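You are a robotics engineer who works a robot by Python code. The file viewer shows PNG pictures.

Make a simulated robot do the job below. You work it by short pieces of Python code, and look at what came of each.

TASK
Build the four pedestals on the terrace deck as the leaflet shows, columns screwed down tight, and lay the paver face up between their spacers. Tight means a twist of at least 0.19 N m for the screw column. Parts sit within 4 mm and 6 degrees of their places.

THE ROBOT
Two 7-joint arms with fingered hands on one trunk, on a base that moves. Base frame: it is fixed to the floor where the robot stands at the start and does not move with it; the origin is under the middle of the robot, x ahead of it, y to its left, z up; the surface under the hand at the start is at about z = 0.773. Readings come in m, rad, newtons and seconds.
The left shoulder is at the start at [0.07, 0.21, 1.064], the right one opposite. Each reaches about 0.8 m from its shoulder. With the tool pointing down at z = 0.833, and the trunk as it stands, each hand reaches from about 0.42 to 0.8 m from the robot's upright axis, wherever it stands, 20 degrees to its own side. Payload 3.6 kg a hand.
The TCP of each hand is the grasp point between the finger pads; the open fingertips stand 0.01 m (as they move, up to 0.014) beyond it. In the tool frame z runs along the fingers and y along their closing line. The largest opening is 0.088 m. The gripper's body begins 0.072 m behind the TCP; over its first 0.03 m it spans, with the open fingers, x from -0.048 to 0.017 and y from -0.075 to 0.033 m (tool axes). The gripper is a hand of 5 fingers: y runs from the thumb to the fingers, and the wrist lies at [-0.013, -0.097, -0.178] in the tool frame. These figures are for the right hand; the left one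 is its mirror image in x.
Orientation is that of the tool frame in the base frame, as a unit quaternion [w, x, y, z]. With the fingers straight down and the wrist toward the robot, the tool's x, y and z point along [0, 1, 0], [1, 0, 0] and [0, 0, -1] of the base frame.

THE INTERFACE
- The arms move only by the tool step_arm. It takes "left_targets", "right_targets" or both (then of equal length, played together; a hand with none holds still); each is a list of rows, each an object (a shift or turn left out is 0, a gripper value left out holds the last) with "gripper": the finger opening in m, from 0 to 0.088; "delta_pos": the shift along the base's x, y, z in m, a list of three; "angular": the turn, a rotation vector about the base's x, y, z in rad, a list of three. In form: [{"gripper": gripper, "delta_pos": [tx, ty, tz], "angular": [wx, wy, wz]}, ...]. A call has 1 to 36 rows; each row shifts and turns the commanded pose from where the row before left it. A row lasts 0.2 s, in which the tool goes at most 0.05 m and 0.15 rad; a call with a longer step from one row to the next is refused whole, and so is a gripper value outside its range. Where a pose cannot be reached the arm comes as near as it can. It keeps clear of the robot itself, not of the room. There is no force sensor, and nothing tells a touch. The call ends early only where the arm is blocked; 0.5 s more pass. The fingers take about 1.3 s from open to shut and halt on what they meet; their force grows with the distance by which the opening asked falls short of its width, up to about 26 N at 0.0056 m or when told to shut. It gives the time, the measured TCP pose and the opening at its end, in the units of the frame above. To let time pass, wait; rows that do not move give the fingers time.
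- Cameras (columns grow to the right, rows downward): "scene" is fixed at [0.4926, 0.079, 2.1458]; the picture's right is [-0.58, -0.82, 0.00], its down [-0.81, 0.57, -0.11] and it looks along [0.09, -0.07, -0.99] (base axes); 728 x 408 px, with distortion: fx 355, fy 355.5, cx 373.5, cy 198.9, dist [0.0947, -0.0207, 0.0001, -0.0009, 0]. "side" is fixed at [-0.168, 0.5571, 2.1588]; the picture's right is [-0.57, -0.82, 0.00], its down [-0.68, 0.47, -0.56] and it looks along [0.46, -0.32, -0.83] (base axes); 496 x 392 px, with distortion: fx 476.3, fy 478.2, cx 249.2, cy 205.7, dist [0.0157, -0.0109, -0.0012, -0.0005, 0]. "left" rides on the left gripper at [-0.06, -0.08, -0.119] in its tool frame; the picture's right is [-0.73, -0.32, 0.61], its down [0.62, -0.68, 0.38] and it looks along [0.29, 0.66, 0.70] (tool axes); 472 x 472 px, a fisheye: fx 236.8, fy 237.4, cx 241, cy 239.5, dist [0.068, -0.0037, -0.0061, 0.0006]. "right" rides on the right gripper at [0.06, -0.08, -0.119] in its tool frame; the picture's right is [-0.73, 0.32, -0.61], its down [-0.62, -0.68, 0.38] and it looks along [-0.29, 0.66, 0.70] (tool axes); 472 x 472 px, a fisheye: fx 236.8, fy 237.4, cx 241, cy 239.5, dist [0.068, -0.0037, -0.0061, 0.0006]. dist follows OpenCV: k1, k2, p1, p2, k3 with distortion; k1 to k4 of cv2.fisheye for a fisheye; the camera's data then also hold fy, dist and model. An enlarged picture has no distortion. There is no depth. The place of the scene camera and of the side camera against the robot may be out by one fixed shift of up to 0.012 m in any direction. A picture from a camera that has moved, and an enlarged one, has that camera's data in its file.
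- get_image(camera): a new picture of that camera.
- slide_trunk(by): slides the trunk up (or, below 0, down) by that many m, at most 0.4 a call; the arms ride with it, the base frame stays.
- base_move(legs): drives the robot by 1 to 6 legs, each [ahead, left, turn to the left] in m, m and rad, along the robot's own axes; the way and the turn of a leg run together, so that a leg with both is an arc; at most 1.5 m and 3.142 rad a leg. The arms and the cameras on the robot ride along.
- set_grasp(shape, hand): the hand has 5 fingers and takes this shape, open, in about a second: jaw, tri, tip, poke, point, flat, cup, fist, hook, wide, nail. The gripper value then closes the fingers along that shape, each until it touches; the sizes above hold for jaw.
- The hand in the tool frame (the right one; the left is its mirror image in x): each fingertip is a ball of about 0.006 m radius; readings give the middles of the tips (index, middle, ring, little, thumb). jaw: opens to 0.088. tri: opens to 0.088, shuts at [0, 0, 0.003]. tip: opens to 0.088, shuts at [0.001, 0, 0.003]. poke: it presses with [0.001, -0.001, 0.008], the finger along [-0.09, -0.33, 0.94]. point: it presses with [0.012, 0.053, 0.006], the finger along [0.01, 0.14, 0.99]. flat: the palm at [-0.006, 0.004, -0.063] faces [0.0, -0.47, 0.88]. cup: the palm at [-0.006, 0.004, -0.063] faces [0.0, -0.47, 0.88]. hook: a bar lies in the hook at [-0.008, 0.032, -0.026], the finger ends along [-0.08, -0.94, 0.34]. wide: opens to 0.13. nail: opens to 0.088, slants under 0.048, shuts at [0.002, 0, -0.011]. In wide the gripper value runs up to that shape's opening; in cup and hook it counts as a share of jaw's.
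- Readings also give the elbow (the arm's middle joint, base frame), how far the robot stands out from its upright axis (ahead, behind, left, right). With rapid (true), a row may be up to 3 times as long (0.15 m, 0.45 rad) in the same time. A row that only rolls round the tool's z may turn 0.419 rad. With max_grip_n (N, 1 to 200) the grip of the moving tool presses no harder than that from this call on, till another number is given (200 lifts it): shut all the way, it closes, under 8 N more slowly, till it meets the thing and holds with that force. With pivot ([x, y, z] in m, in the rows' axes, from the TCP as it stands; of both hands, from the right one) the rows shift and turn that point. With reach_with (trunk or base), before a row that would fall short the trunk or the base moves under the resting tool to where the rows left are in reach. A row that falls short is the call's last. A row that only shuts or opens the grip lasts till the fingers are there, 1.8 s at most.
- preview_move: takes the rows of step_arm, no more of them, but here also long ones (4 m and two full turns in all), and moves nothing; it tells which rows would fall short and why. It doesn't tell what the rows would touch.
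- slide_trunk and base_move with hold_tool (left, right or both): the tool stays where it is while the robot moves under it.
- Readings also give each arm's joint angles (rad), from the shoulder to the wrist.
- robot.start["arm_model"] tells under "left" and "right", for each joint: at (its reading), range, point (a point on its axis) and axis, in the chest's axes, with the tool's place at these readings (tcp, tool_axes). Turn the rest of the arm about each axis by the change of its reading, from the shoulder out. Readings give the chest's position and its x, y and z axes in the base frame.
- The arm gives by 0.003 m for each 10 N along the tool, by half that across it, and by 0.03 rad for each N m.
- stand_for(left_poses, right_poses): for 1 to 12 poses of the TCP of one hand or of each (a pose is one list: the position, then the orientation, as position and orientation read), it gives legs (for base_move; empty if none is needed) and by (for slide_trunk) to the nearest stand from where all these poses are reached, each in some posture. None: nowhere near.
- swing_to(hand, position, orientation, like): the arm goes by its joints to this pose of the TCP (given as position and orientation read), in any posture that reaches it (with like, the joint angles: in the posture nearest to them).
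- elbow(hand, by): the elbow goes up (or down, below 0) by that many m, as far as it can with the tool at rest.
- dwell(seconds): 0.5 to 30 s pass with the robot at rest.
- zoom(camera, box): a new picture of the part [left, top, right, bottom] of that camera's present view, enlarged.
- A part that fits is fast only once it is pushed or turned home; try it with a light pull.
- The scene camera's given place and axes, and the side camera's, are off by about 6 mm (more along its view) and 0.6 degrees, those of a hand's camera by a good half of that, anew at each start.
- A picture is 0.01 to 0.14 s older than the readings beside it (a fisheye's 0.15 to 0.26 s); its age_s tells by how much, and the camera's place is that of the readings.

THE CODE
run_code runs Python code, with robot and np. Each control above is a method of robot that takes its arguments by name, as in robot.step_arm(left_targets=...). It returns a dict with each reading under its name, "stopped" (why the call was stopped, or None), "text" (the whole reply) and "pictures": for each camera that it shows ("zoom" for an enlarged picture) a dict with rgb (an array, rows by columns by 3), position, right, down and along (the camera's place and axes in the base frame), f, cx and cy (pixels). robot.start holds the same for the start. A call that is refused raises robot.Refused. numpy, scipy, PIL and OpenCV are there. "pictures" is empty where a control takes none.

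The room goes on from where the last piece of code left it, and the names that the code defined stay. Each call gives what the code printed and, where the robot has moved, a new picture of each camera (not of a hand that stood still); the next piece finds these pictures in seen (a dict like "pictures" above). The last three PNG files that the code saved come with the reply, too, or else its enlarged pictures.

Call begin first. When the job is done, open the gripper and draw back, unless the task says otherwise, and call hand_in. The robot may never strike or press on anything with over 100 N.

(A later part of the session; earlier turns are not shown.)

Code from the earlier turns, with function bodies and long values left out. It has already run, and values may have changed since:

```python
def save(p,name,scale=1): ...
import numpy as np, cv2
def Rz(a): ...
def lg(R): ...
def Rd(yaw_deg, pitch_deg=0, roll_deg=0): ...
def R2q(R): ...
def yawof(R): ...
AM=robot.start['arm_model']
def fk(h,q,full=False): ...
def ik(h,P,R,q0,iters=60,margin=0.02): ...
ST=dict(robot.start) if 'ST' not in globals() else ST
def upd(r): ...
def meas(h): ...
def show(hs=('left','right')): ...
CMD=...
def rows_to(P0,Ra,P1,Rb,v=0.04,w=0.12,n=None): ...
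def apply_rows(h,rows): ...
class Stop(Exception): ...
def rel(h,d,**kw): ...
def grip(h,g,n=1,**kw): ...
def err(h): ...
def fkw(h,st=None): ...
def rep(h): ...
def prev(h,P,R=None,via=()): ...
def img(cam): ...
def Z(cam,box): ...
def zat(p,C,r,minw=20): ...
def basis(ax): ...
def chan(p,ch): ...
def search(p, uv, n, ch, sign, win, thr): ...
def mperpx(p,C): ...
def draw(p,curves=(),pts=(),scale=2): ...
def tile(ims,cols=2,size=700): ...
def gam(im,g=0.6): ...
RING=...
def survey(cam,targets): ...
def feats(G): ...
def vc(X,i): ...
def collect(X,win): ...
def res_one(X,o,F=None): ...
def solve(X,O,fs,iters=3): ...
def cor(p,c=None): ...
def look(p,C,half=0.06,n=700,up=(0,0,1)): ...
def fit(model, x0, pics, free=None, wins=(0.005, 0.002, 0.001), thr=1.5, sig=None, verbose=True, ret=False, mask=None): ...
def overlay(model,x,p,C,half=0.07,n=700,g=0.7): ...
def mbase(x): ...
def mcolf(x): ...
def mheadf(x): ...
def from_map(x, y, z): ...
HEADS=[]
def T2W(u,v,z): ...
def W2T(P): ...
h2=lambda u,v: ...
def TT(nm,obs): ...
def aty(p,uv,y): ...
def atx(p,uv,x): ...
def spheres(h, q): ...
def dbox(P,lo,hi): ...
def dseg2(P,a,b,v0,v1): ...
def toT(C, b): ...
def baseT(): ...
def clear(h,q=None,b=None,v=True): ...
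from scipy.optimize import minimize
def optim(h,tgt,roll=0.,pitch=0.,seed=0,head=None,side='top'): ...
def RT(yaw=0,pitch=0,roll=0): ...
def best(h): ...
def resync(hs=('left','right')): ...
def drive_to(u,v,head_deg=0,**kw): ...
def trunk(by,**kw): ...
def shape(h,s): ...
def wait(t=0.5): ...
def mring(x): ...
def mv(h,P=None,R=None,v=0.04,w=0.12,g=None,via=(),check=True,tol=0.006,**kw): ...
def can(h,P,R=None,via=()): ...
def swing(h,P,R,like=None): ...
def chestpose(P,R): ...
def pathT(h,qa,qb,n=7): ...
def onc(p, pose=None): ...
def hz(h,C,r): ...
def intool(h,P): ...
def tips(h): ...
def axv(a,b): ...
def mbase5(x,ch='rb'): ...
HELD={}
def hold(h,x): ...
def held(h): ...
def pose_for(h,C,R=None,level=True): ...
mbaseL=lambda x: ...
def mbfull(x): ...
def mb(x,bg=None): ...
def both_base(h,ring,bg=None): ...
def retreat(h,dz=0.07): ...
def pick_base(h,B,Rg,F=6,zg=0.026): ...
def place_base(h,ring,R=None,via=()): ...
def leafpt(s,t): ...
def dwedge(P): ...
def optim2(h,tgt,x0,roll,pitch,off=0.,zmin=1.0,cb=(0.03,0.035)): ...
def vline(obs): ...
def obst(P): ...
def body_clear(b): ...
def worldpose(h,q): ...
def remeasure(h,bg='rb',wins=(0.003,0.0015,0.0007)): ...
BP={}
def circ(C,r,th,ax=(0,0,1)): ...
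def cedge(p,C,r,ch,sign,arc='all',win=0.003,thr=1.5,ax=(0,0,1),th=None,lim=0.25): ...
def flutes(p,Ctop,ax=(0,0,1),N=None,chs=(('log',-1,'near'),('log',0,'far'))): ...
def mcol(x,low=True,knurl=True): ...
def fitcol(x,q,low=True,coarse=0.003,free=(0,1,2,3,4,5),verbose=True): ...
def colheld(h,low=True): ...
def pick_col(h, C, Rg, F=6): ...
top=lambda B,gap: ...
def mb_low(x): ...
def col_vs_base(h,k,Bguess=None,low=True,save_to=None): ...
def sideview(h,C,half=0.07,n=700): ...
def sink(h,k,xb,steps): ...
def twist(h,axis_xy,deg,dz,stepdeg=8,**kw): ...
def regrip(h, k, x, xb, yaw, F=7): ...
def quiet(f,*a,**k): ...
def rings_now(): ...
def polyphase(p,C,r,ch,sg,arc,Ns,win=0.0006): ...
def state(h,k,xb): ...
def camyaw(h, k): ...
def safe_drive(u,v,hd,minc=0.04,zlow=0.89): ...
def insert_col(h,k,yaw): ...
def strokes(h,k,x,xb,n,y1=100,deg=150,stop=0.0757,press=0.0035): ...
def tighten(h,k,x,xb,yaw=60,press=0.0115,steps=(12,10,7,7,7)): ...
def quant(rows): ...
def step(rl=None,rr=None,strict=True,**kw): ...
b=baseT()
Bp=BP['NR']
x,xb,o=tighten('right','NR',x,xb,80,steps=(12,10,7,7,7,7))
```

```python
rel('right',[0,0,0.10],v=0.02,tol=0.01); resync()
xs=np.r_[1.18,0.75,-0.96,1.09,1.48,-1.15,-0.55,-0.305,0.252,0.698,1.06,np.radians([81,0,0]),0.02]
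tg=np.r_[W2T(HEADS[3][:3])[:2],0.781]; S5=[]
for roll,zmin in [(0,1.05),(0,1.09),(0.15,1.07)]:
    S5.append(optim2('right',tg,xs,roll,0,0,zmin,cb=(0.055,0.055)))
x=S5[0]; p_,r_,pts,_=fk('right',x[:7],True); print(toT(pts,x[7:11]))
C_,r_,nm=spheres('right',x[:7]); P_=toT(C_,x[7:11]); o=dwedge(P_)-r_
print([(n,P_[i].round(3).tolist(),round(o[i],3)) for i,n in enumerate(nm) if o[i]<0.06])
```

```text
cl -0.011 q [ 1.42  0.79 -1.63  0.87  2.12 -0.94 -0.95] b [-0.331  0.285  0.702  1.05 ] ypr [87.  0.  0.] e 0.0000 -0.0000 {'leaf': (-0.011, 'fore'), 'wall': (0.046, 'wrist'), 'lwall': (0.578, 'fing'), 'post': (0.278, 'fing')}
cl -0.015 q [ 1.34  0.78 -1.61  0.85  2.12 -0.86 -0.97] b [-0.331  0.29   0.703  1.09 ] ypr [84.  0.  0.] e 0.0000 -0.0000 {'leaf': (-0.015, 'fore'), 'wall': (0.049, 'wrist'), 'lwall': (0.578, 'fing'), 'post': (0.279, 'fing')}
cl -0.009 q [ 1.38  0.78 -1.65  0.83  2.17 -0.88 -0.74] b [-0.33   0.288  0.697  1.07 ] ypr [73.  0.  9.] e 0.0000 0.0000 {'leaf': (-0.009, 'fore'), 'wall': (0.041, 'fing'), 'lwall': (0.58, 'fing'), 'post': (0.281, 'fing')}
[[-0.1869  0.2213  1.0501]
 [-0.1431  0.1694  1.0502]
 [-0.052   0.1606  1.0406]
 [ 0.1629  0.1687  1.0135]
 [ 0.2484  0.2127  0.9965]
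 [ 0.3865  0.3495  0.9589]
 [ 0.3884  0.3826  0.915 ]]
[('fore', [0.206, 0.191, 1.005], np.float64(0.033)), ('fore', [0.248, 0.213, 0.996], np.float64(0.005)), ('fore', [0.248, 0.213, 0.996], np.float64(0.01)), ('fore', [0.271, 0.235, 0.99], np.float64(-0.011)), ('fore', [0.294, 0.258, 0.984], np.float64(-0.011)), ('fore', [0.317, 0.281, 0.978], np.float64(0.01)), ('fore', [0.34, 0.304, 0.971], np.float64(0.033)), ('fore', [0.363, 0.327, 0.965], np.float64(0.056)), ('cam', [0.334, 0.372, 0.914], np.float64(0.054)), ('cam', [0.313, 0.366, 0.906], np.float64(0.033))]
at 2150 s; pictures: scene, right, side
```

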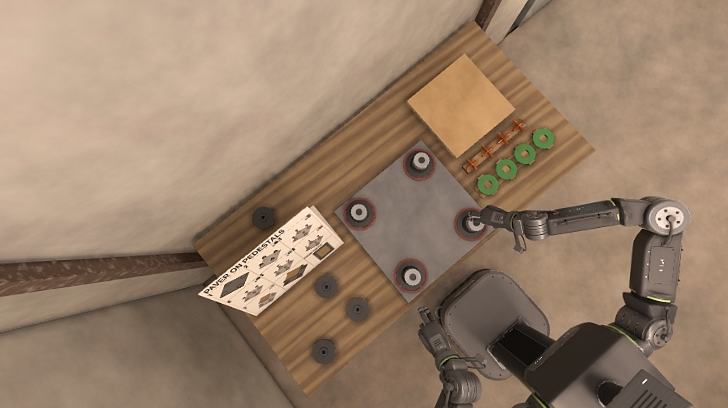

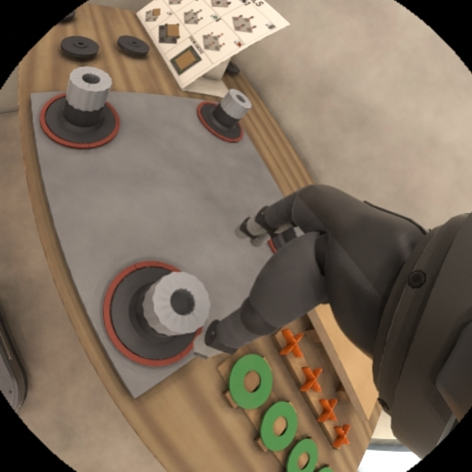

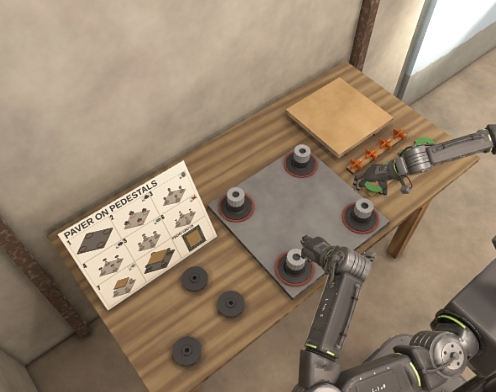

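```python
def dpoly(P,poly,v0,v1):
    poly=np.array(poly); Q=P[:,[0,2]]; d=np.full(len(P),9.); ins=np.ones(len(P),bool)
    for a,b in zip(poly,np.roll(poly,-1,0)):
        t=np.clip((Q-a)@(b-a)/((b-a)@(b-a)),0,1); d=np.minimum(d,np.linalg.norm(Q-(a+t[:,None]*(b-a)),axis=1))
        ins&=((b-a)[0]*(Q-a)[:,1]-(b-a)[1]*(Q-a)[:,0])<0
    d=np.where(ins,-d,d); dv=np.maximum(v0-P[:,1],P[:,1]-v1)
    return np.where((d<0)&(dv<0),np.maximum(d,dv),np.hypot(np.maximum(d,0),np.maximum(dv,0)))
def obst3(P):
    sheet=dpoly(P,[[0.0,0.769],[0.0,1.029],[0.256,1.029],[0.260,1.026],[0.109,0.769]],0.27,0.69)
    strut=dpoly(P,[[0.105,0.769],[0.21,0.95],[0.292,0.769]],0.348,0.62)
    foot=dbox(P,[0.105,0.27,0.7],[0.298,0.69,0.769])
    ped=np.minimum(dbox(P,[0.122,-0.2,0.7],[0.182,0.182,0.856]),dbox(P,[-0.182,-0.2,0.7],[-0.122,0.182,0.856]))
    return {'sheet':sheet,'strut':strut,'foot':foot,'ped':ped,'wall':0.488-P[:,0]}
def clear3(h,q=None,b=None):
    q=ST[h+'_joint angles'] if q is None else q; b=baseT() if b is None else b
    C,r,nm=spheres(h,q); P=toT(C,b); return {k:(round(float((d-r).min()),3),nm[np.argmin(d-r)]) for k,d in obst3(P).items()}
def optim3(h,tgt,x0,roll,zmin=1.04,cb=(0.055,0.055),fixroll=None):
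    rg=np.array(AM[h]['range'])
    def eq(x):
        P,R=fk(h,x[:7]); b=x[7:11]
        return np.r_[toT(P[None],b)[0]-tgt,0.2*lg(Rz(b[2])@R@Rd(*np.degrees(x[11:14])).T)]
    def ine(x):
        C,r,nm=spheres(h,x[:7]); P=toT(C,x[7:11]); o=obst3(P); c=body_clear(x[7:11]); k=np.array([n not in('tips','fing','thumb') for n in nm])
        return np.r_[o['sheet']-r-x[14],o['strut']-r-x[14],o['ped']-r-x[14],(o['foot']-r)-0.015,(o['wall']-r)[k]-x[14],(o['wall']-r)[~k]-0.03,c[0]-cb[0],c[1]-cb[1]]
    bd=[(a+0.12,b_-0.12) for a,b_ in rg]+[(-0.6,0),(-0.3,0.6),(-0.9,0.9),(zmin,1.38),(-2.8,2.8),(0,0),(-roll,roll),(-0.2,0.2)]
    bd[3]=(0.3,bd[3][1])
    s=minimize(lambda x:-x[14],x0,method='SLSQP',bounds=bd,constraints=[{'type':'eq','fun':eq},{'type':'ineq','fun':ine}],options={'maxiter':80,'ftol':1e-5})
    x=s.x; print('cl %.3f'%x[14],'q',x[:7].round(2),'b',x[7:11].round(3),'ypr',np.degrees(x[11:14]).round(0),'e %.4f %.4f'%(np.abs(eq(x)).max(),ine(x).min()),clear3(h,x[:7],x[7:11]))
    return x
S5=[]
for roll in (0,0.26,0.44,0.6,0.8):
    xs=np.r_[1.18,0.75,-0.96,1.09,1.48,-1.15,-0.55,-0.33,0.252,0.698,1.04,np.radians([81-roll*60,0,0]),0.02]; xs[13]=roll
    S5.append(optim3('right',tg,xs,roll))
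```

```text
cl 0.009 q [ 1.15  0.76 -1.02  1.    1.49 -1.03 -0.51] b [-0.331  0.264  0.707  1.04 ] ypr [74.  0.  0.] e 0.0000 -0.0000 {'sheet': (0.009, 'fore'), 'strut': (0.041, 'cam'), 'foot': (0.057, 'thumb'), 'ped': (0.041, 'elbow'), 'wall': (0.045, 'fing')}
cl 0.021 q [ 1.14  0.75 -1.    0.94  1.55 -1.01 -0.22] b [-0.331  0.261  0.703  1.04 ] ypr [57.  0. 15.] e 0.0000 -0.0000 {'sheet': (0.021, 'fore'), 'strut': (0.05, 'thumb'), 'foot': (0.044, 'thumb'), 'ped': (0.038, 'elbow'), 'wall': (0.031, 'fing')}
cl 0.022 q [ 1.2   0.77 -1.13  0.89  1.72 -0.99 -0.28] b [-0.332  0.262  0.709  1.04 ] ypr [58.  0. 18.] e 0.0000 -0.0000 {'sheet': (0.022, 'fore'), 'strut': (0.05, 'thumb'), 'foot': (0.044, 'thumb'), 'ped': (0.049, 'elbow'), 'wall': (0.03, 'fing')}
cl 0.022 q [ 1.19  0.77 -1.12  0.89  1.72 -0.99 -0.29] b [-0.331  0.263  0.707  1.04 ] ypr [58.  0. 18.] e 0.0000 -0.0000 {'sheet': (0.022, 'fore'), 'strut': (0.05, 'thumb'), 'foot': (0.044, 'thumb'), 'ped': (0.049, 'elbow'), 'wall': (0.03, 'fing')}
cl 0.022 q [ 1.2   0.76 -1.12  0.89  1.72 -0.99 -0.28] b [-0.331  0.262  0.704  1.04 ] ypr [58.  0. 18.] e 0.0000 -0.0000 {'sheet': (0.022, 'fore'), 'strut': (0.05, 'thumb'), 'foot': (0.044, 'thumb'), 'ped': (0.049, 'elbow'), 'wall': (0.03, 'fing')}
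at 2150 s; pictures: none, as the robot has not moved
```

```python
S6=[]
for roll in (0.17,0.26,0.35,0.5,0.65):
    xs=np.r_[1.17,0.75,-0.96,1.06,1.66,-1.18,-1.36,-0.33,0.252,0.698,1.04,np.radians([95+roll*60,0,0]),0.02]; xs[13]=-roll
    S6.append(optim3('right',tg,xs,roll,zmin=1.03,cb=(0.053,0.053)))
for x in S6[1:4]:
    C_,r_,nm=spheres('right',x[:7]); P_=toT(C_,x[7:11]); print('swept',clear('right',x[:7],x[7:11])['leaf'],P_[[6,17]].round(3).tolist())
```

```text
cl 0.013 q [ 1.18  0.74 -1.04  1.    1.57 -1.07 -0.9 ] b [-0.327  0.262  0.69   1.03 ] ypr [ 93.   0. -10.] e 0.0000 -0.0000 {'sheet': (0.013, 'fore'), 'strut': (0.04, 'cam'), 'foot': (0.065, 'fing'), 'ped': (0.036, 'elbow'), 'wall': (0.065, 'wrist')}
cl 0.016 q [ 1.17  0.76 -1.03  0.99  1.63 -1.08 -1.15] b [-0.329  0.261  0.703  1.03 ] ypr [104.   0. -15.] e 0.0000 -0.0000 {'sheet': (0.016, 'fore'), 'strut': (0.045, 'cam'), 'foot': (0.055, 'fing'), 'ped': (0.035, 'elbow'), 'wall': (0.062, 'wrist')}
cl 0.021 q [ 1.14  0.75 -0.97  0.98  1.66 -1.11 -1.38] b [-0.329  0.258  0.705  1.03 ] ypr [113.   0. -20.] e 0.0000 -0.0000 {'sheet': (0.021, 'fore'), 'strut': (0.05, 'fing'), 'foot': (0.046, 'fing'), 'ped': (0.03, 'elbow'), 'wall': (0.059, 'wrist')}
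cl 0.031 q [ 1.15  0.74 -1.    0.92  1.83 -1.13 -1.78] b [-0.328  0.256  0.694  1.03 ] ypr [128.   0. -29.] e 0.0000 -0.0000 {'sheet': (0.031, 'fore'), 'strut': (0.038, 'fing'), 'foot': (0.036, 'fing'), 'ped': (0.031, 'elbow'), 'wall': (0.05, 'wrist')}
cl 0.037 q [ 1.19  0.78 -1.18  1.03  1.89 -0.86 -1.71] b [-0.33   0.217  0.714  1.03 ] ypr [124.   0. -36.] e 0.0000 -0.0000 {'sheet': (0.037, 'fore'), 'strut': (0.037, 'fing'), 'foot': (0.034, 'fing'), 'ped': (0.037, 'elbow'), 'wall': (0.068, 'thumb')}
swept (-0.014, 'fore') [[0.157, 0.145, 0.951], [0.37, 0.345, 0.956]]
swept (-0.011, 'fore') [[0.155, 0.143, 0.946], [0.373, 0.339, 0.952]]
swept (-0.0, 'fore') [[0.156, 0.139, 0.947], [0.382, 0.325, 0.943]]
at 2150 s; pictures: none, as the robot has not moved
```

```python
for P_,R_ in [(T2W(-0.20,-0.36,0.89),RT(70,40)),(T2W(-0.20,-0.36,0.91),RT(60,30))]:
    if can('right',P_,R_,via=[(T2W(-0.18,-0.33,0.95),RT(45,10))]): mv('right',P_,R_,via=[(T2W(-0.18,-0.33,0.95),RT(45,10))]); break
rep('right')
shape('left','wide'); grip('left',0.106,2); print(ST['left_fingertips'])
def mhead(x,bg='rb'):
    C=np.array(x[:3]); ax=axv(x[3]*10,x[4]*10)
    F=[(C,0.0418,bg,1,'far',ax),(C,0.0418,'log',-1,'near',ax),(C-ax*0.0078,0.0418,bg,1,'near',ax),(C+ax*0.003,0.0139,'log',-1,'all',ax),(C+ax*0.003,0.0065,'log',1,'all',ax)]
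    return F
H=np.r_[HEADS[2][:2],0.7825]; Rg=RT(0)
mv('left',H+[0,0,0.045],Rg,via=[(H+[0,0,0.16],Rg)],v=0.03); wait(); rep('left')
p,q=hz('left',H,0.055); x=fit(mhead,np.r_[H,0,0],[q],free=[0,1,2],thr=0.5,wins=(0.004,0.002,0.0008)); print((x[:3]-H)*1000)
save(tile([overlay(mhead,x,q,H,0.055),sideview('right',H,0.06)]),'a.png')
```

```text
right cmd [ 0.3126 -0.4724  0.89  ] yaw 74.4 err mm [ 1.4 -1.5  1.8] deg [ 0.06  0.19 -0.1 ] fk-cmd [-0.1 -0.4  0.8] grip 0.0797 q [ 0.78  1.35 -1.04  1.47  2.88 -1.09 -1.74] chestz 1.0961
[[-0.0049, 0.058, -0.0031], [0.0093, 0.0596, -0.0019], [0.0233, 0.0602, -0.0051], [0.0365, 0.0558, -0.0213], [0.0, -0.0588, -0.0038]]
left cmd [0.3367 0.2765 0.8275] yaw 4.4 err mm [-0.1 -0.4  0.7] deg [ 0.01  0.02 -0.13] fk-cmd [-2.1 -0.4  1.9] grip 0.1049 q [ 1.56  1.25 -1.86  1.57  1.26 -0.68  0.5 ] chestz 1.1022
fit [0.3376 0.2772 0.7816 0.     0.    ] n 298 inl 298 med mm 0.07
[ 0.8662  0.7725 -0.8599]
at 2163 s; pictures: scene, right, left, side, a.png
```

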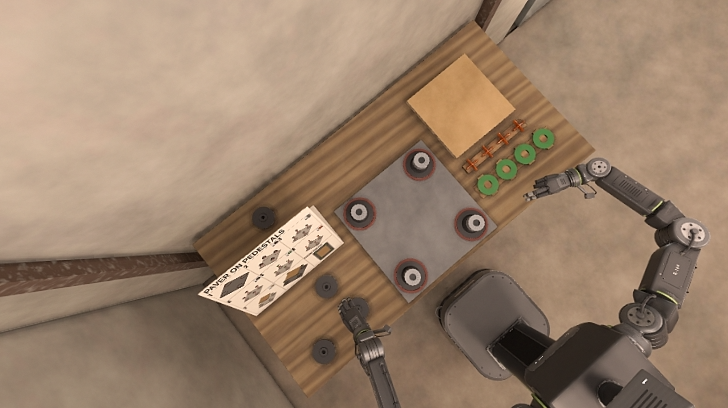

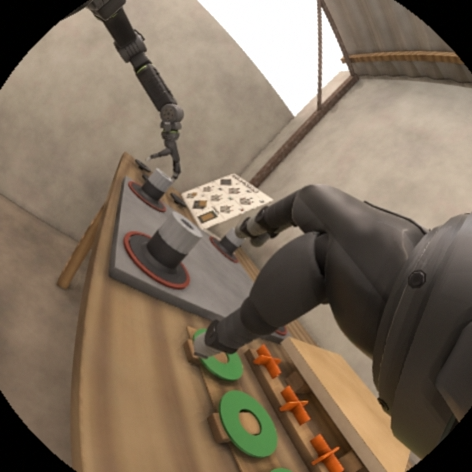

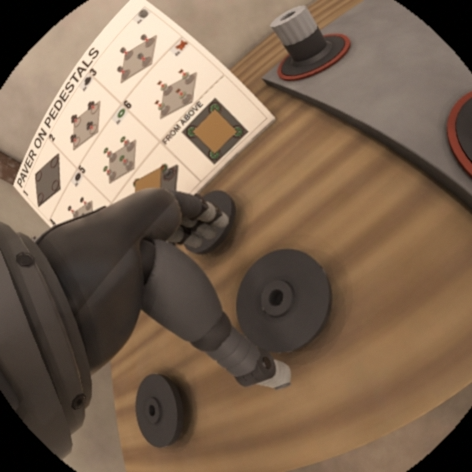

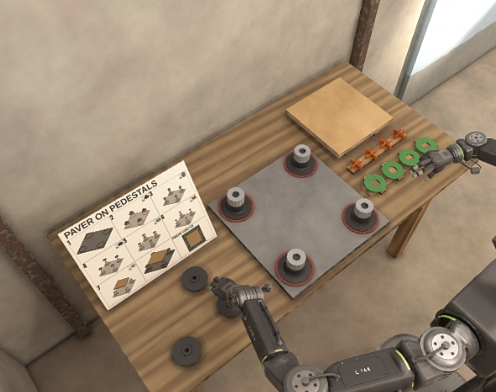

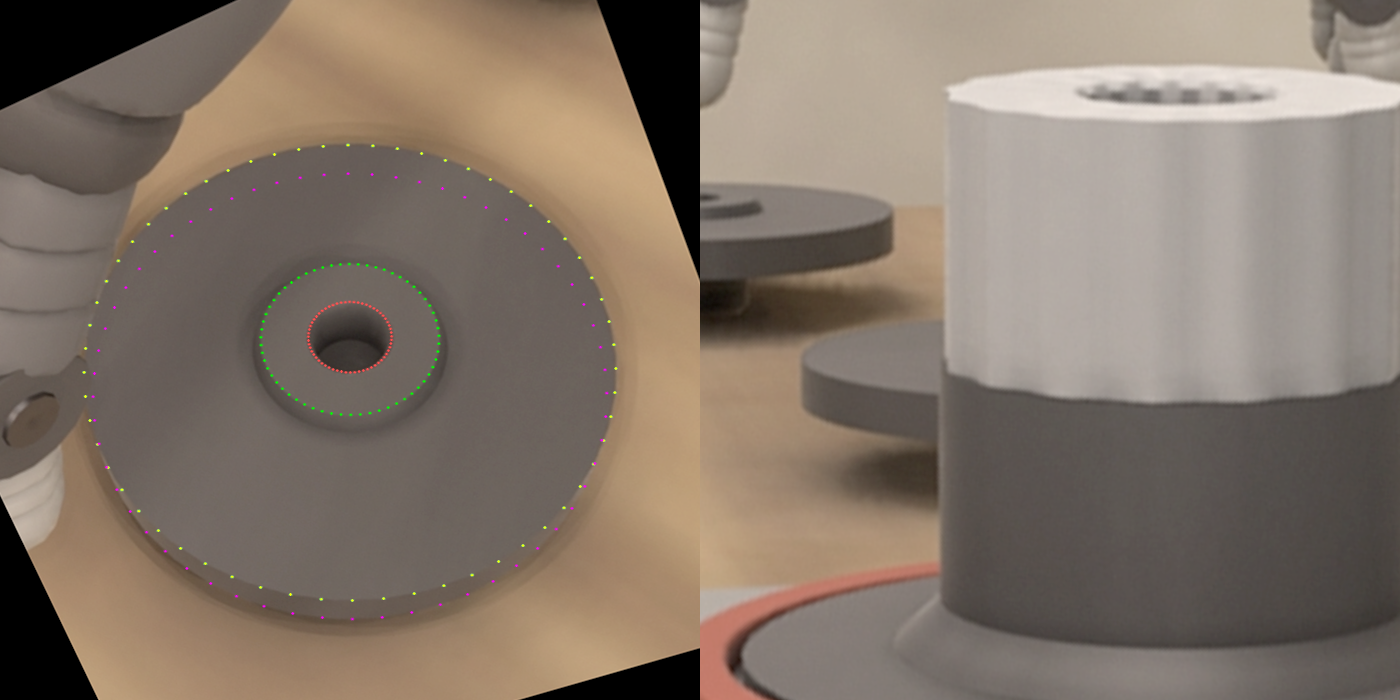

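```python
import inspect
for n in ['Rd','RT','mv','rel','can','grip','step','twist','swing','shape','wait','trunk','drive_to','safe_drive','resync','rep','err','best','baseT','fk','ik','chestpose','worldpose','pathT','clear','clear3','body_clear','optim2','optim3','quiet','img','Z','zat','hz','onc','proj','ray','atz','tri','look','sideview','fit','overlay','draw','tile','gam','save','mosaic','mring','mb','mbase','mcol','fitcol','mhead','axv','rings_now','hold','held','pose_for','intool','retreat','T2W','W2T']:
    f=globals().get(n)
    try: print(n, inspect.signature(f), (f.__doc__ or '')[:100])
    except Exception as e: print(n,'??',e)
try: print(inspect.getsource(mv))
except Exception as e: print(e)
rep('left'); rep('right')
print(x)
```

```text
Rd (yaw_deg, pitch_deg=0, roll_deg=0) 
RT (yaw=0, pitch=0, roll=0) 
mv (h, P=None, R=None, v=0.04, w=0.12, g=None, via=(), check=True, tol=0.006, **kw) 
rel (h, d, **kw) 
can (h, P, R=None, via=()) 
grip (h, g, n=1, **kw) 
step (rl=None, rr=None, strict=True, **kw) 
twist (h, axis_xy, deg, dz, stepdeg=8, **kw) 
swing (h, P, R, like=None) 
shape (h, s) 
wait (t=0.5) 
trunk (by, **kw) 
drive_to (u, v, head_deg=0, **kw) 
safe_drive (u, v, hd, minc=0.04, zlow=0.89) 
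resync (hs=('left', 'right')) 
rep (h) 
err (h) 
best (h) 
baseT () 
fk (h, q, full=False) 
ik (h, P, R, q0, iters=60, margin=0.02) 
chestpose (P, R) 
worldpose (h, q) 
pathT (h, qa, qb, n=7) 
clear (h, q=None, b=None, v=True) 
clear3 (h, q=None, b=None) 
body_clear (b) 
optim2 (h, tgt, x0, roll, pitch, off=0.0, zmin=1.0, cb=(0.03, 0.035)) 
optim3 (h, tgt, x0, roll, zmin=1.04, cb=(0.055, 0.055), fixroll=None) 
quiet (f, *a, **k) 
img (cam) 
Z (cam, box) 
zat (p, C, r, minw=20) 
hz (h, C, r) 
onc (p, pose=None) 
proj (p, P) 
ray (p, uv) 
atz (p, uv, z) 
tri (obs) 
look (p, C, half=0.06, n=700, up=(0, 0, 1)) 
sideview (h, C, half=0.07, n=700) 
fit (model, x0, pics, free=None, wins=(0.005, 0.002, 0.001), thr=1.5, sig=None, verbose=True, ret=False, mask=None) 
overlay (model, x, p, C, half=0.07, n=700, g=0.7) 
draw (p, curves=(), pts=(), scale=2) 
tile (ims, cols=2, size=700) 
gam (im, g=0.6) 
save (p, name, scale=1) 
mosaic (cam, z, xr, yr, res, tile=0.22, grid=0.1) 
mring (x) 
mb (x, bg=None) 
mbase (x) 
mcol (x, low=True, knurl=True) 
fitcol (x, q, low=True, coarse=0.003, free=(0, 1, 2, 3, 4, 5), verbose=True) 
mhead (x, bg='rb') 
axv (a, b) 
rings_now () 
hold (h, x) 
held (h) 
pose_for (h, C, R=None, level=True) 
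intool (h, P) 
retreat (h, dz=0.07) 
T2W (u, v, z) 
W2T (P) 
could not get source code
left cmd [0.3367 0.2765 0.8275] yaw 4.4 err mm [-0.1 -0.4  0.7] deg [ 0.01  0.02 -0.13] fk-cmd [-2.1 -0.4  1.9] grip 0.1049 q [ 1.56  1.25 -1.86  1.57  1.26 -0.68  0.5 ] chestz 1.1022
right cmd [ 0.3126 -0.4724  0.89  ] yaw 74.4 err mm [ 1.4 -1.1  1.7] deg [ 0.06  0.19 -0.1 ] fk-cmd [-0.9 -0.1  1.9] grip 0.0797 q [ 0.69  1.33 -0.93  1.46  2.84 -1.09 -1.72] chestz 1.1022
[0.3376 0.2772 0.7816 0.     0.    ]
at 2163 s; pictures: none, as the robot has not moved
```

```python
pl=img('left'); ps=img('scene'); pd=img('side')
save(pl,'a.png',2); save(ps,'b.png',2); save(pd,'c.png',2)
print(ST.keys())
print({k:ST[k] for k in ST if 'left' in k})
```

```text
dict_keys(['stopped', 'text', 'clock', 'left_position', 'left_orientation', 'left_grip_width', 'left_shape', 'left_fingertips', 'left_joint angles', 'left_elbow', 'right_position', 'right_orientation', 'right_grip_width', 'right_shape', 'right_fingertips', 'right_joint angles', 'right_elbow', 'trunk travel left (down, up)', 'robot x, y, heading', 'stands out', 'chest position', 'chest axes', 'pictures', 'arm_model', "right joints allow a turn about the tool's z of", "left joints allow a turn about the tool's z of", 'right hand out of reach, approached as far as the arm can', 'left hand out of reach, approached as far as the arm can', 'stopped in leg 1'])
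{'left_position': [0.3366, 0.2761, 0.8282], 'left_orientation': [0.0, 0.68, 0.733, 0.0], 'left_grip_width': 0.1049, 'left_shape': 'wide', 'left_fingertips': [[-0.0049, 0.058, -0.0031], [0.0093, 0.0596, -0.0019], [0.0233, 0.0602, -0.0051], [0.0365, 0.0558, -0.0213], [0.0, -0.0588, -0.0038]], 'left_joint angles': [1.56, 1.25, -1.857, 1.571, 1.264, -0.675, 0.496], 'left_elbow': [-0.0412, 0.3229, 1.0942], 'trunk travel left (down, up)': [-0.635, 0.305], "left joints allow a turn about the tool's z of": [1.396, -1.92], 'left hand out of reach, approached as far as the arm can': 'row 5 (row 5: joint 1, 6 at its end (1 is at the shoulder); short by 0.023 m and 0.017 rad)'}
at 2163 s; pictures: a.png, b.png, c.png
```

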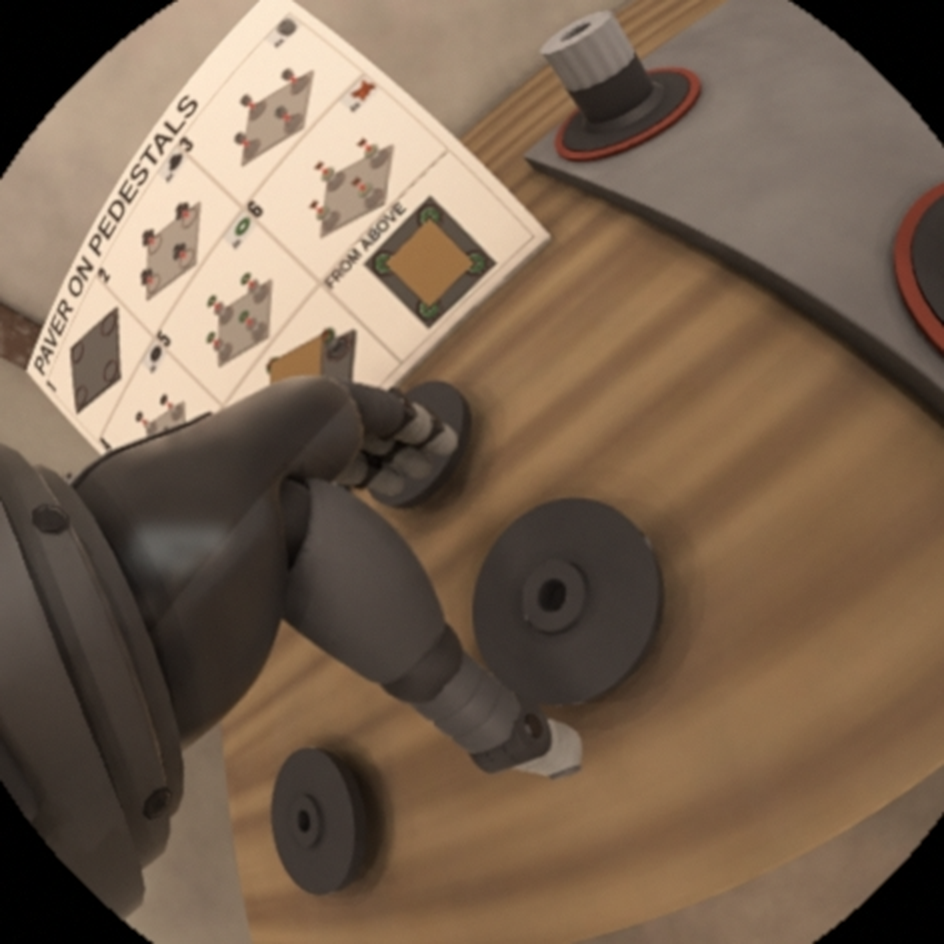

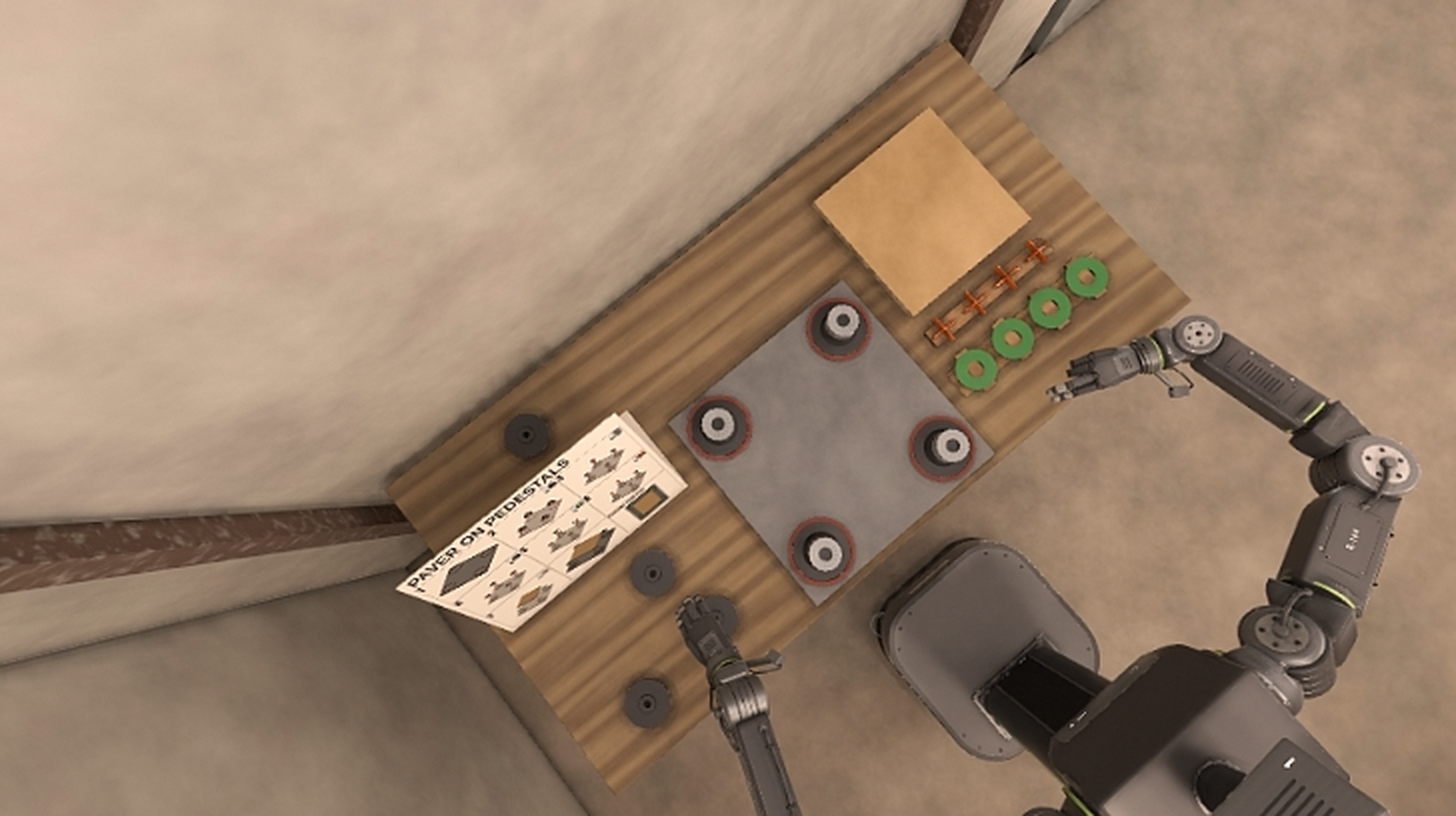

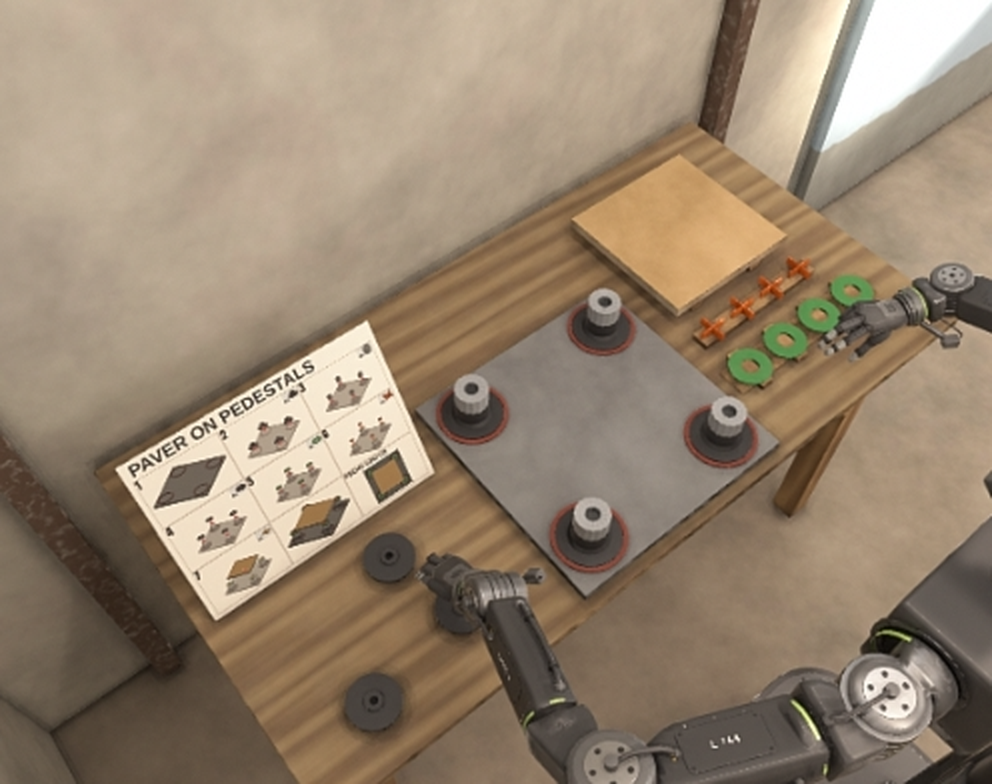

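```python
R0=RT(0)
print(R0.round(3))
C=np.array([x[0],x[1],x[2]-0.004])
P=C-R0@np.array([0.0045,0,0.003])
print(P)
mv('left',P+[0,0,0.018],R0,v=0.015,g=0.104)
wait(0.5); rep('left'); print(ST['left_fingertips'])
pw,pz=hz('left',C,0.06)
x1=fit(lambda x:mhead(x),x.copy(),[pz],wins=(0.004,0.002,0.001))
print(x1)
save(overlay(lambda x:mhead(x),x1,pz,C,0.07),'a.png')
```

```text
[[-0.077  0.997  0.   ]
 [ 0.997  0.077  0.   ]
 [ 0.     0.    -1.   ]]
[0.338  0.2728 0.7806]
left cmd [0.3379 0.2728 0.7986] yaw 4.4 err mm [ 0.4  0.3 -0. ] deg [-0.08  0.1  -0.13] fk-cmd [-1.5  0.7  1.8] grip 0.1067 q [ 1.5   1.22 -1.87  1.53  1.22 -0.61  0.54] chestz 1.1022
[[-0.0048, 0.0567, -0.0025], [0.0085, 0.0578, -0.0022], [0.0231, 0.0588, -0.0045], [0.0357, 0.055, -0.0213], [0.0, -0.0584, -0.0031]]
fit [ 0.3369  0.2763  0.7812 -0.0003  0.0001] n 263 inl 261 med mm 0.08
[ 0.3369  0.2763  0.7812 -0.0003  0.0001]
at 2165 s; pictures: scene, left, side, a.png
```

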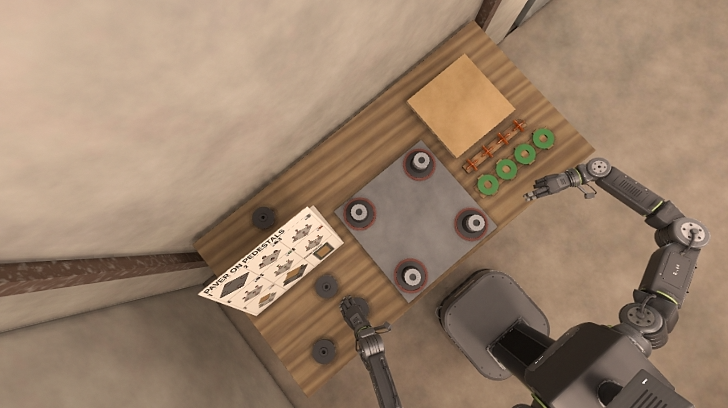

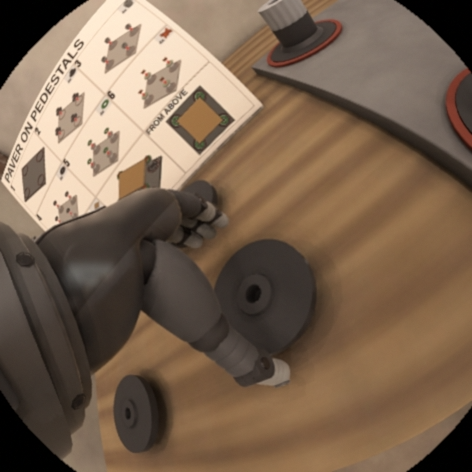

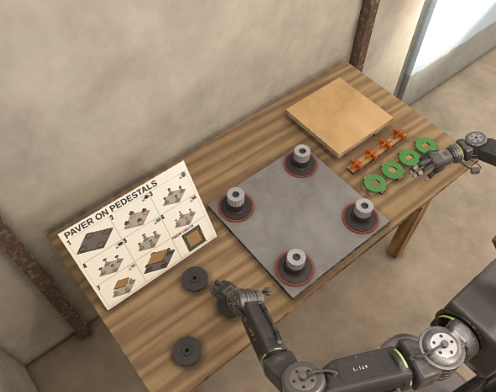

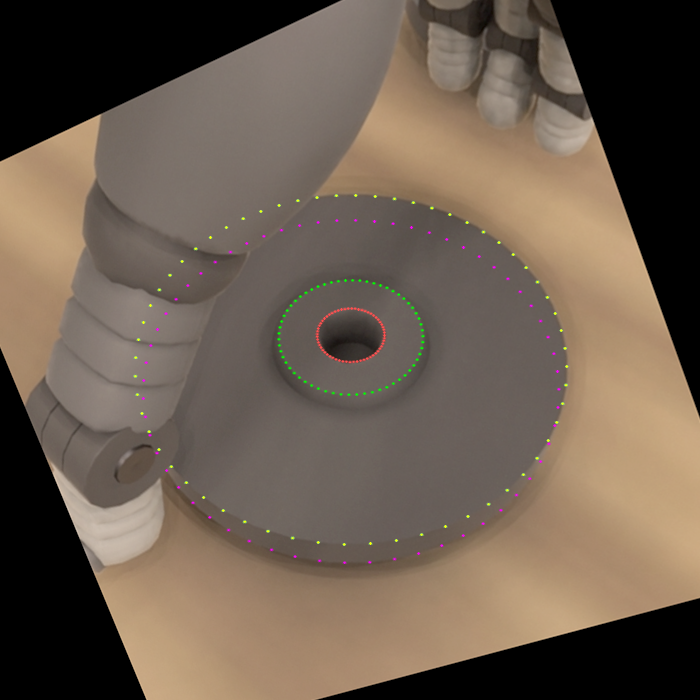

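```python
C=np.array([x1[0],x1[1],x1[2]-0.004])
P=C-R0@np.array([0.0045,0,0.003])+[0,0,-0.0005]
mv('left',P,R0,v=0.01)
grip('left',0.095,n=2)
wait(0.5); rep('left'); print(ST['left_fingertips'])
grip('left',0.07,n=3,max_grip_n=5)
wait(0.7); rep('left'); print(ST['left_fingertips'])
pw,pz=hz('left',C,0.06)
x2=fit(lambda x:mhead(x),x1.copy(),[pz],wins=(0.004,0.002,0.001))
save(overlay(lambda x:mhead(x),x2,pz,C,0.07),'a.png')
```

```text
left cmd [0.3372 0.2719 0.7797] yaw 4.4 err mm [-0.6 -0.6  1. ] deg [ 0.01  0.02 -0.13] fk-cmd [-2.4 -0.   1.4] grip 0.096 q [ 1.45  1.2  -1.87  1.52  1.19 -0.57  0.57] chestz 1.1022
[[-0.0057, 0.0528, 0.0005], [0.0087, 0.0525, 0.0015], [0.0231, 0.0534, -0.0019], [0.0361, 0.0518, -0.0186], [0.0001, -0.0541, -0.0012]]
left cmd [0.3372 0.2719 0.7797] yaw 4.4 err mm [-1.   0.   1.5] deg [ 0.01  0.02 -0.13] fk-cmd [-2.6  1.   2.3] grip 0.0795 q [ 1.45  1.2  -1.87  1.52  1.19 -0.57  0.56] chestz 1.1022
[[-0.0044, 0.0444, 0.0036], [0.0096, 0.0438, 0.0028], [0.0237, 0.04, -0.0002], [0.0359, 0.0397, -0.0112], [0.0, -0.0475, 0.0024]]
fit [ 0.3349  0.2763  0.7807 -0.0011 -0.0011] n 188 inl 183 med mm 0.08
at 2169 s; pictures: scene, left, side, a.png
```

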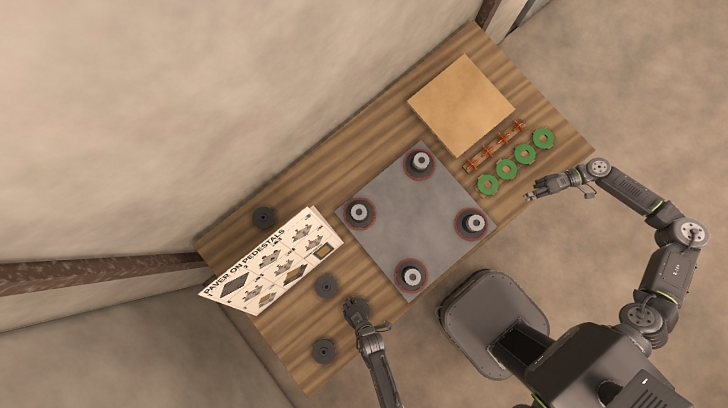

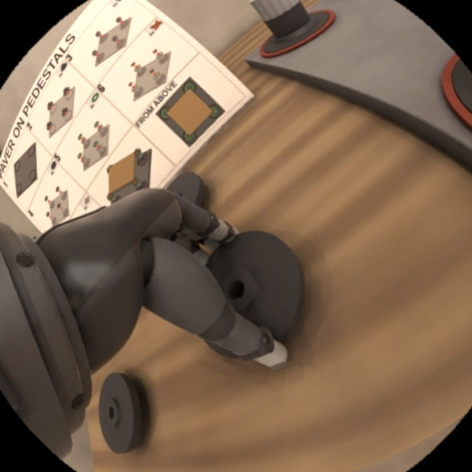

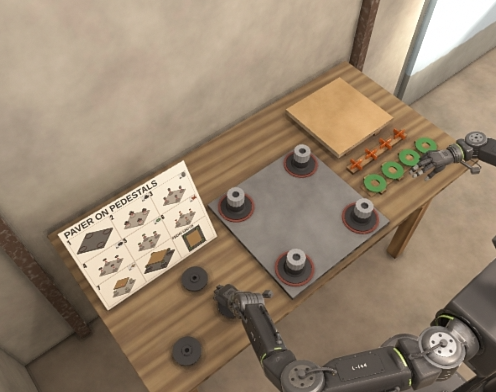

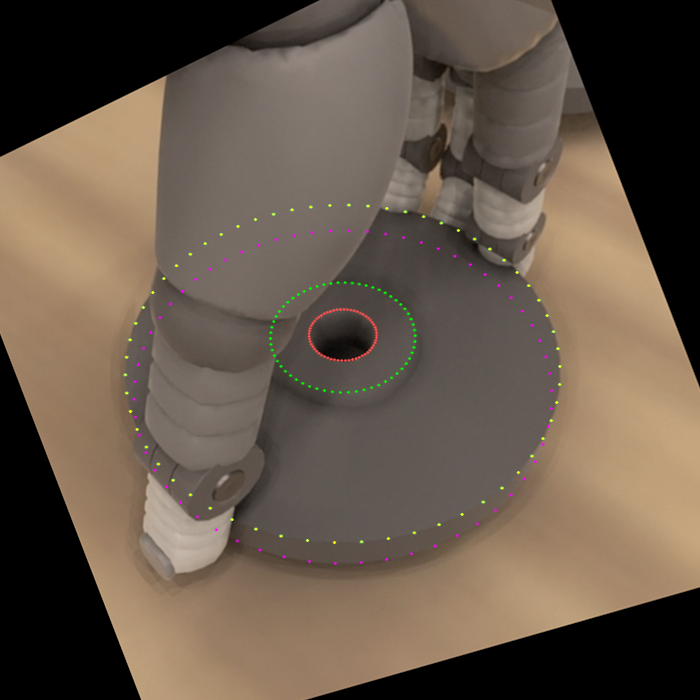

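```python
grip('left',0.07,n=2,max_grip_n=10)
rel('left',[0,0,0.012],v=0.006)
wait(0.5); rep('left'); print(ST['left_fingertips'])
C=np.array([x2[0],x2[1],x2[2]+0.012])
pw,pz=hz('left',C,0.06)
x3=x2.copy(); x3[2]+=0.012
x3=fit(lambda x:mhead(x),x3,[pz],wins=(0.004,0.002,0.001))
save(overlay(lambda x:mhead(x),x3,pz,C,0.07),'a.png')
print(HELD)
```

```text
left cmd [0.3372 0.2719 0.7917] yaw 4.4 err mm [-0.7  1.3 -1. ] deg [-0.08  0.1  -0.13] fk-cmd [-3.2  1.   0.6] grip 0.0797 q [ 1.47  1.22 -1.86  1.53  1.2  -0.6   0.55] chestz 1.1022
[[-0.0047, 0.044, 0.0035], [0.0091, 0.0439, 0.0027], [0.0237, 0.04, -0.0002], [0.0359, 0.0397, -0.0112], [-0.0001, -0.0473, 0.0017]]
fit [ 0.3355  0.2769  0.7921 -0.0023 -0.0028] n 189 inl 185 med mm 0.08
{'right': (array([ 0.0007,  0.0009, -0.017 ]), array([ 0.0006, -0.0059, -1.    ])), 'left': (array([ 0.0003, -0.0007,  0.0262]), array([ 0.0026,  0.0071, -1.    ]))}
at 2171 s; pictures: scene, left, side, a.png
```

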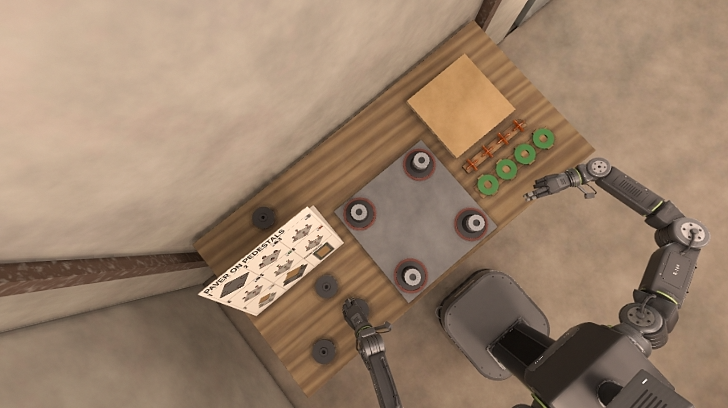

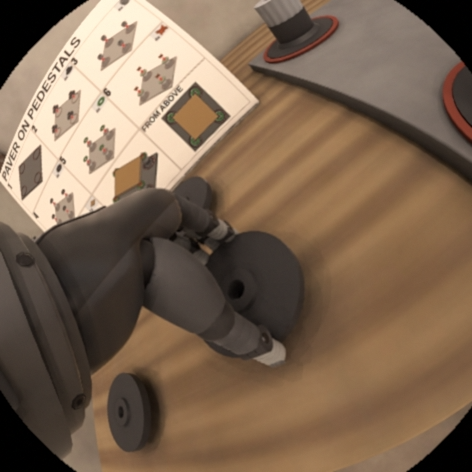

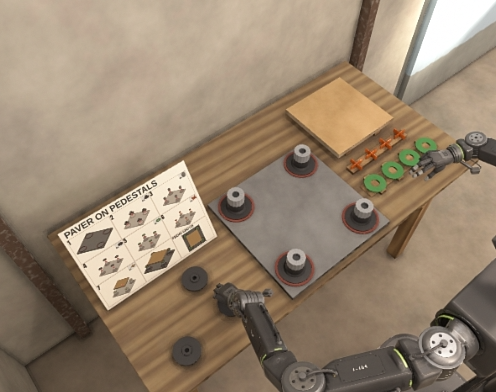

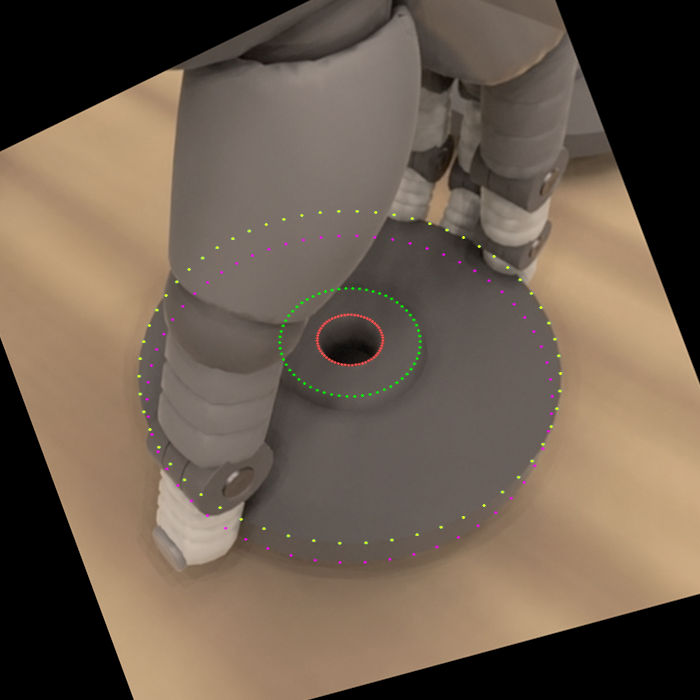

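```python
hold('left',x3); print(HELD['left'])
rel('left',[0,0,0.13],v=0.03)
NRc=np.array([*BP['NR'][:2],0.0]) if isinstance(BP,dict) else None
print(BP, RING)
for yaw in [0,-15,-30,-45,-60]:
    P,R=pose_for('left',np.array([NRc[0],NRc[1],0.90]),RT(yaw))
    print(yaw, can('left',P,R), can('left',P-[0,0,0.045],R,via=[(P,R)]))
```

```text
(array([ 0.0051, -0.0014, -0.0004]), array([-0.0258, -0.0247, -0.9994]))
{'FL': array([0.6237, 0.0655, 0.7801]), 'FR': array([ 0.6483, -0.2378,  0.7801]), 'NL': array([0.3207, 0.0416, 0.7801]), 'NR': array([ 0.3443, -0.2611,  0.7801])} {'FL': array([0.6245, 0.0655, 0.7801]), 'FR': array([ 0.6479, -0.2382,  0.7801]), 'NL': array([0.3207, 0.0421, 0.7801]), 'NR': array([ 0.3442, -0.2617,  0.7801])}
0 True True
-15 True True
-30 True True
-45 True True
-60 True True
at 2173 s; pictures: scene, left, side
```

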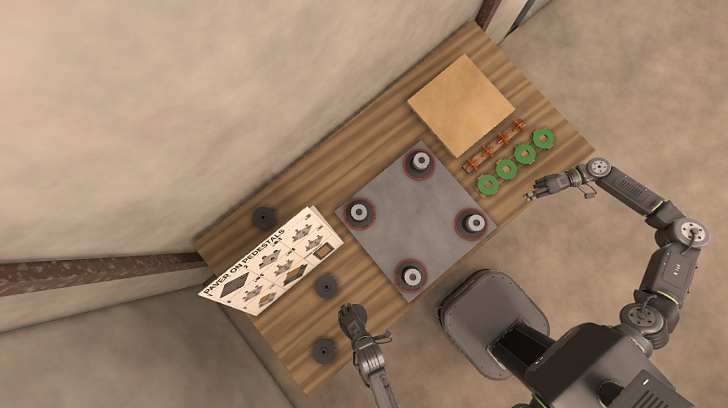

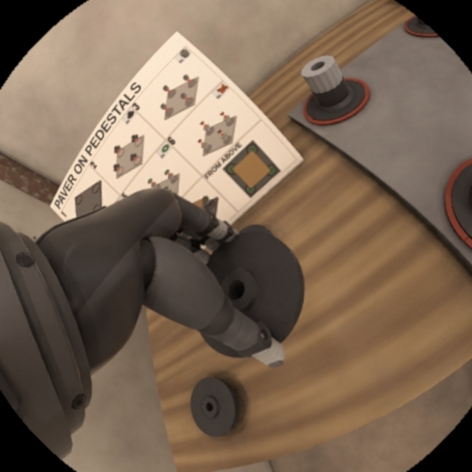

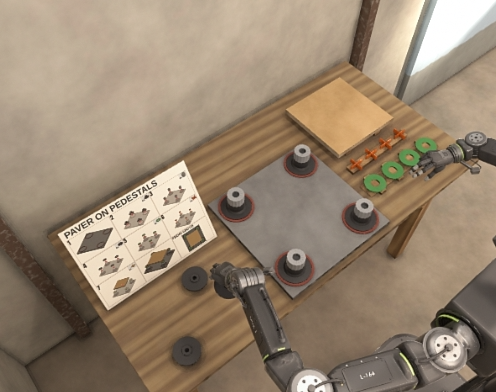

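```python
P,R=pose_for('left',np.array([NRc[0],NRc[1],0.925]),RT(-25))
mv('left',P,R,v=0.035)
wait(0.5); rep('left'); rep('right')
Cc=np.array([NRc[0],NRc[1],0.855])
pw,pz=hz('left',Cc,0.07)
pw2,pz2=hz('right',Cc+[0,0,0.02],0.09)
save(tile([look(pz,Cc,0.08),look(pz2,Cc+[0,0,0.02],0.09)]),'a.png')
```

```text
left cmd [ 0.3442 -0.2663  0.9247] yaw -16.2 err mm [0.1 0.1 1.3] deg [ 0.13 -0.02  0.21] fk-cmd [-0.3 -0.5  1.9] grip 0.0819 q [ 1.65  0.09 -1.65  1.53  1.09 -1.21  1.2 ] chestz 1.1026
right cmd [ 0.3126 -0.4724  0.89  ] yaw 74.4 err mm [ 1.7 -1.6  1.8] deg [ 0.06  0.19 -0.1 ] fk-cmd [ 0.7 -0.5  1.7] grip 0.0797 q [ 0.69  1.33 -0.93  1.47  2.84 -1.09 -1.73] chestz 1.1026
at 2177 s; pictures: scene, left, side, a.png
```

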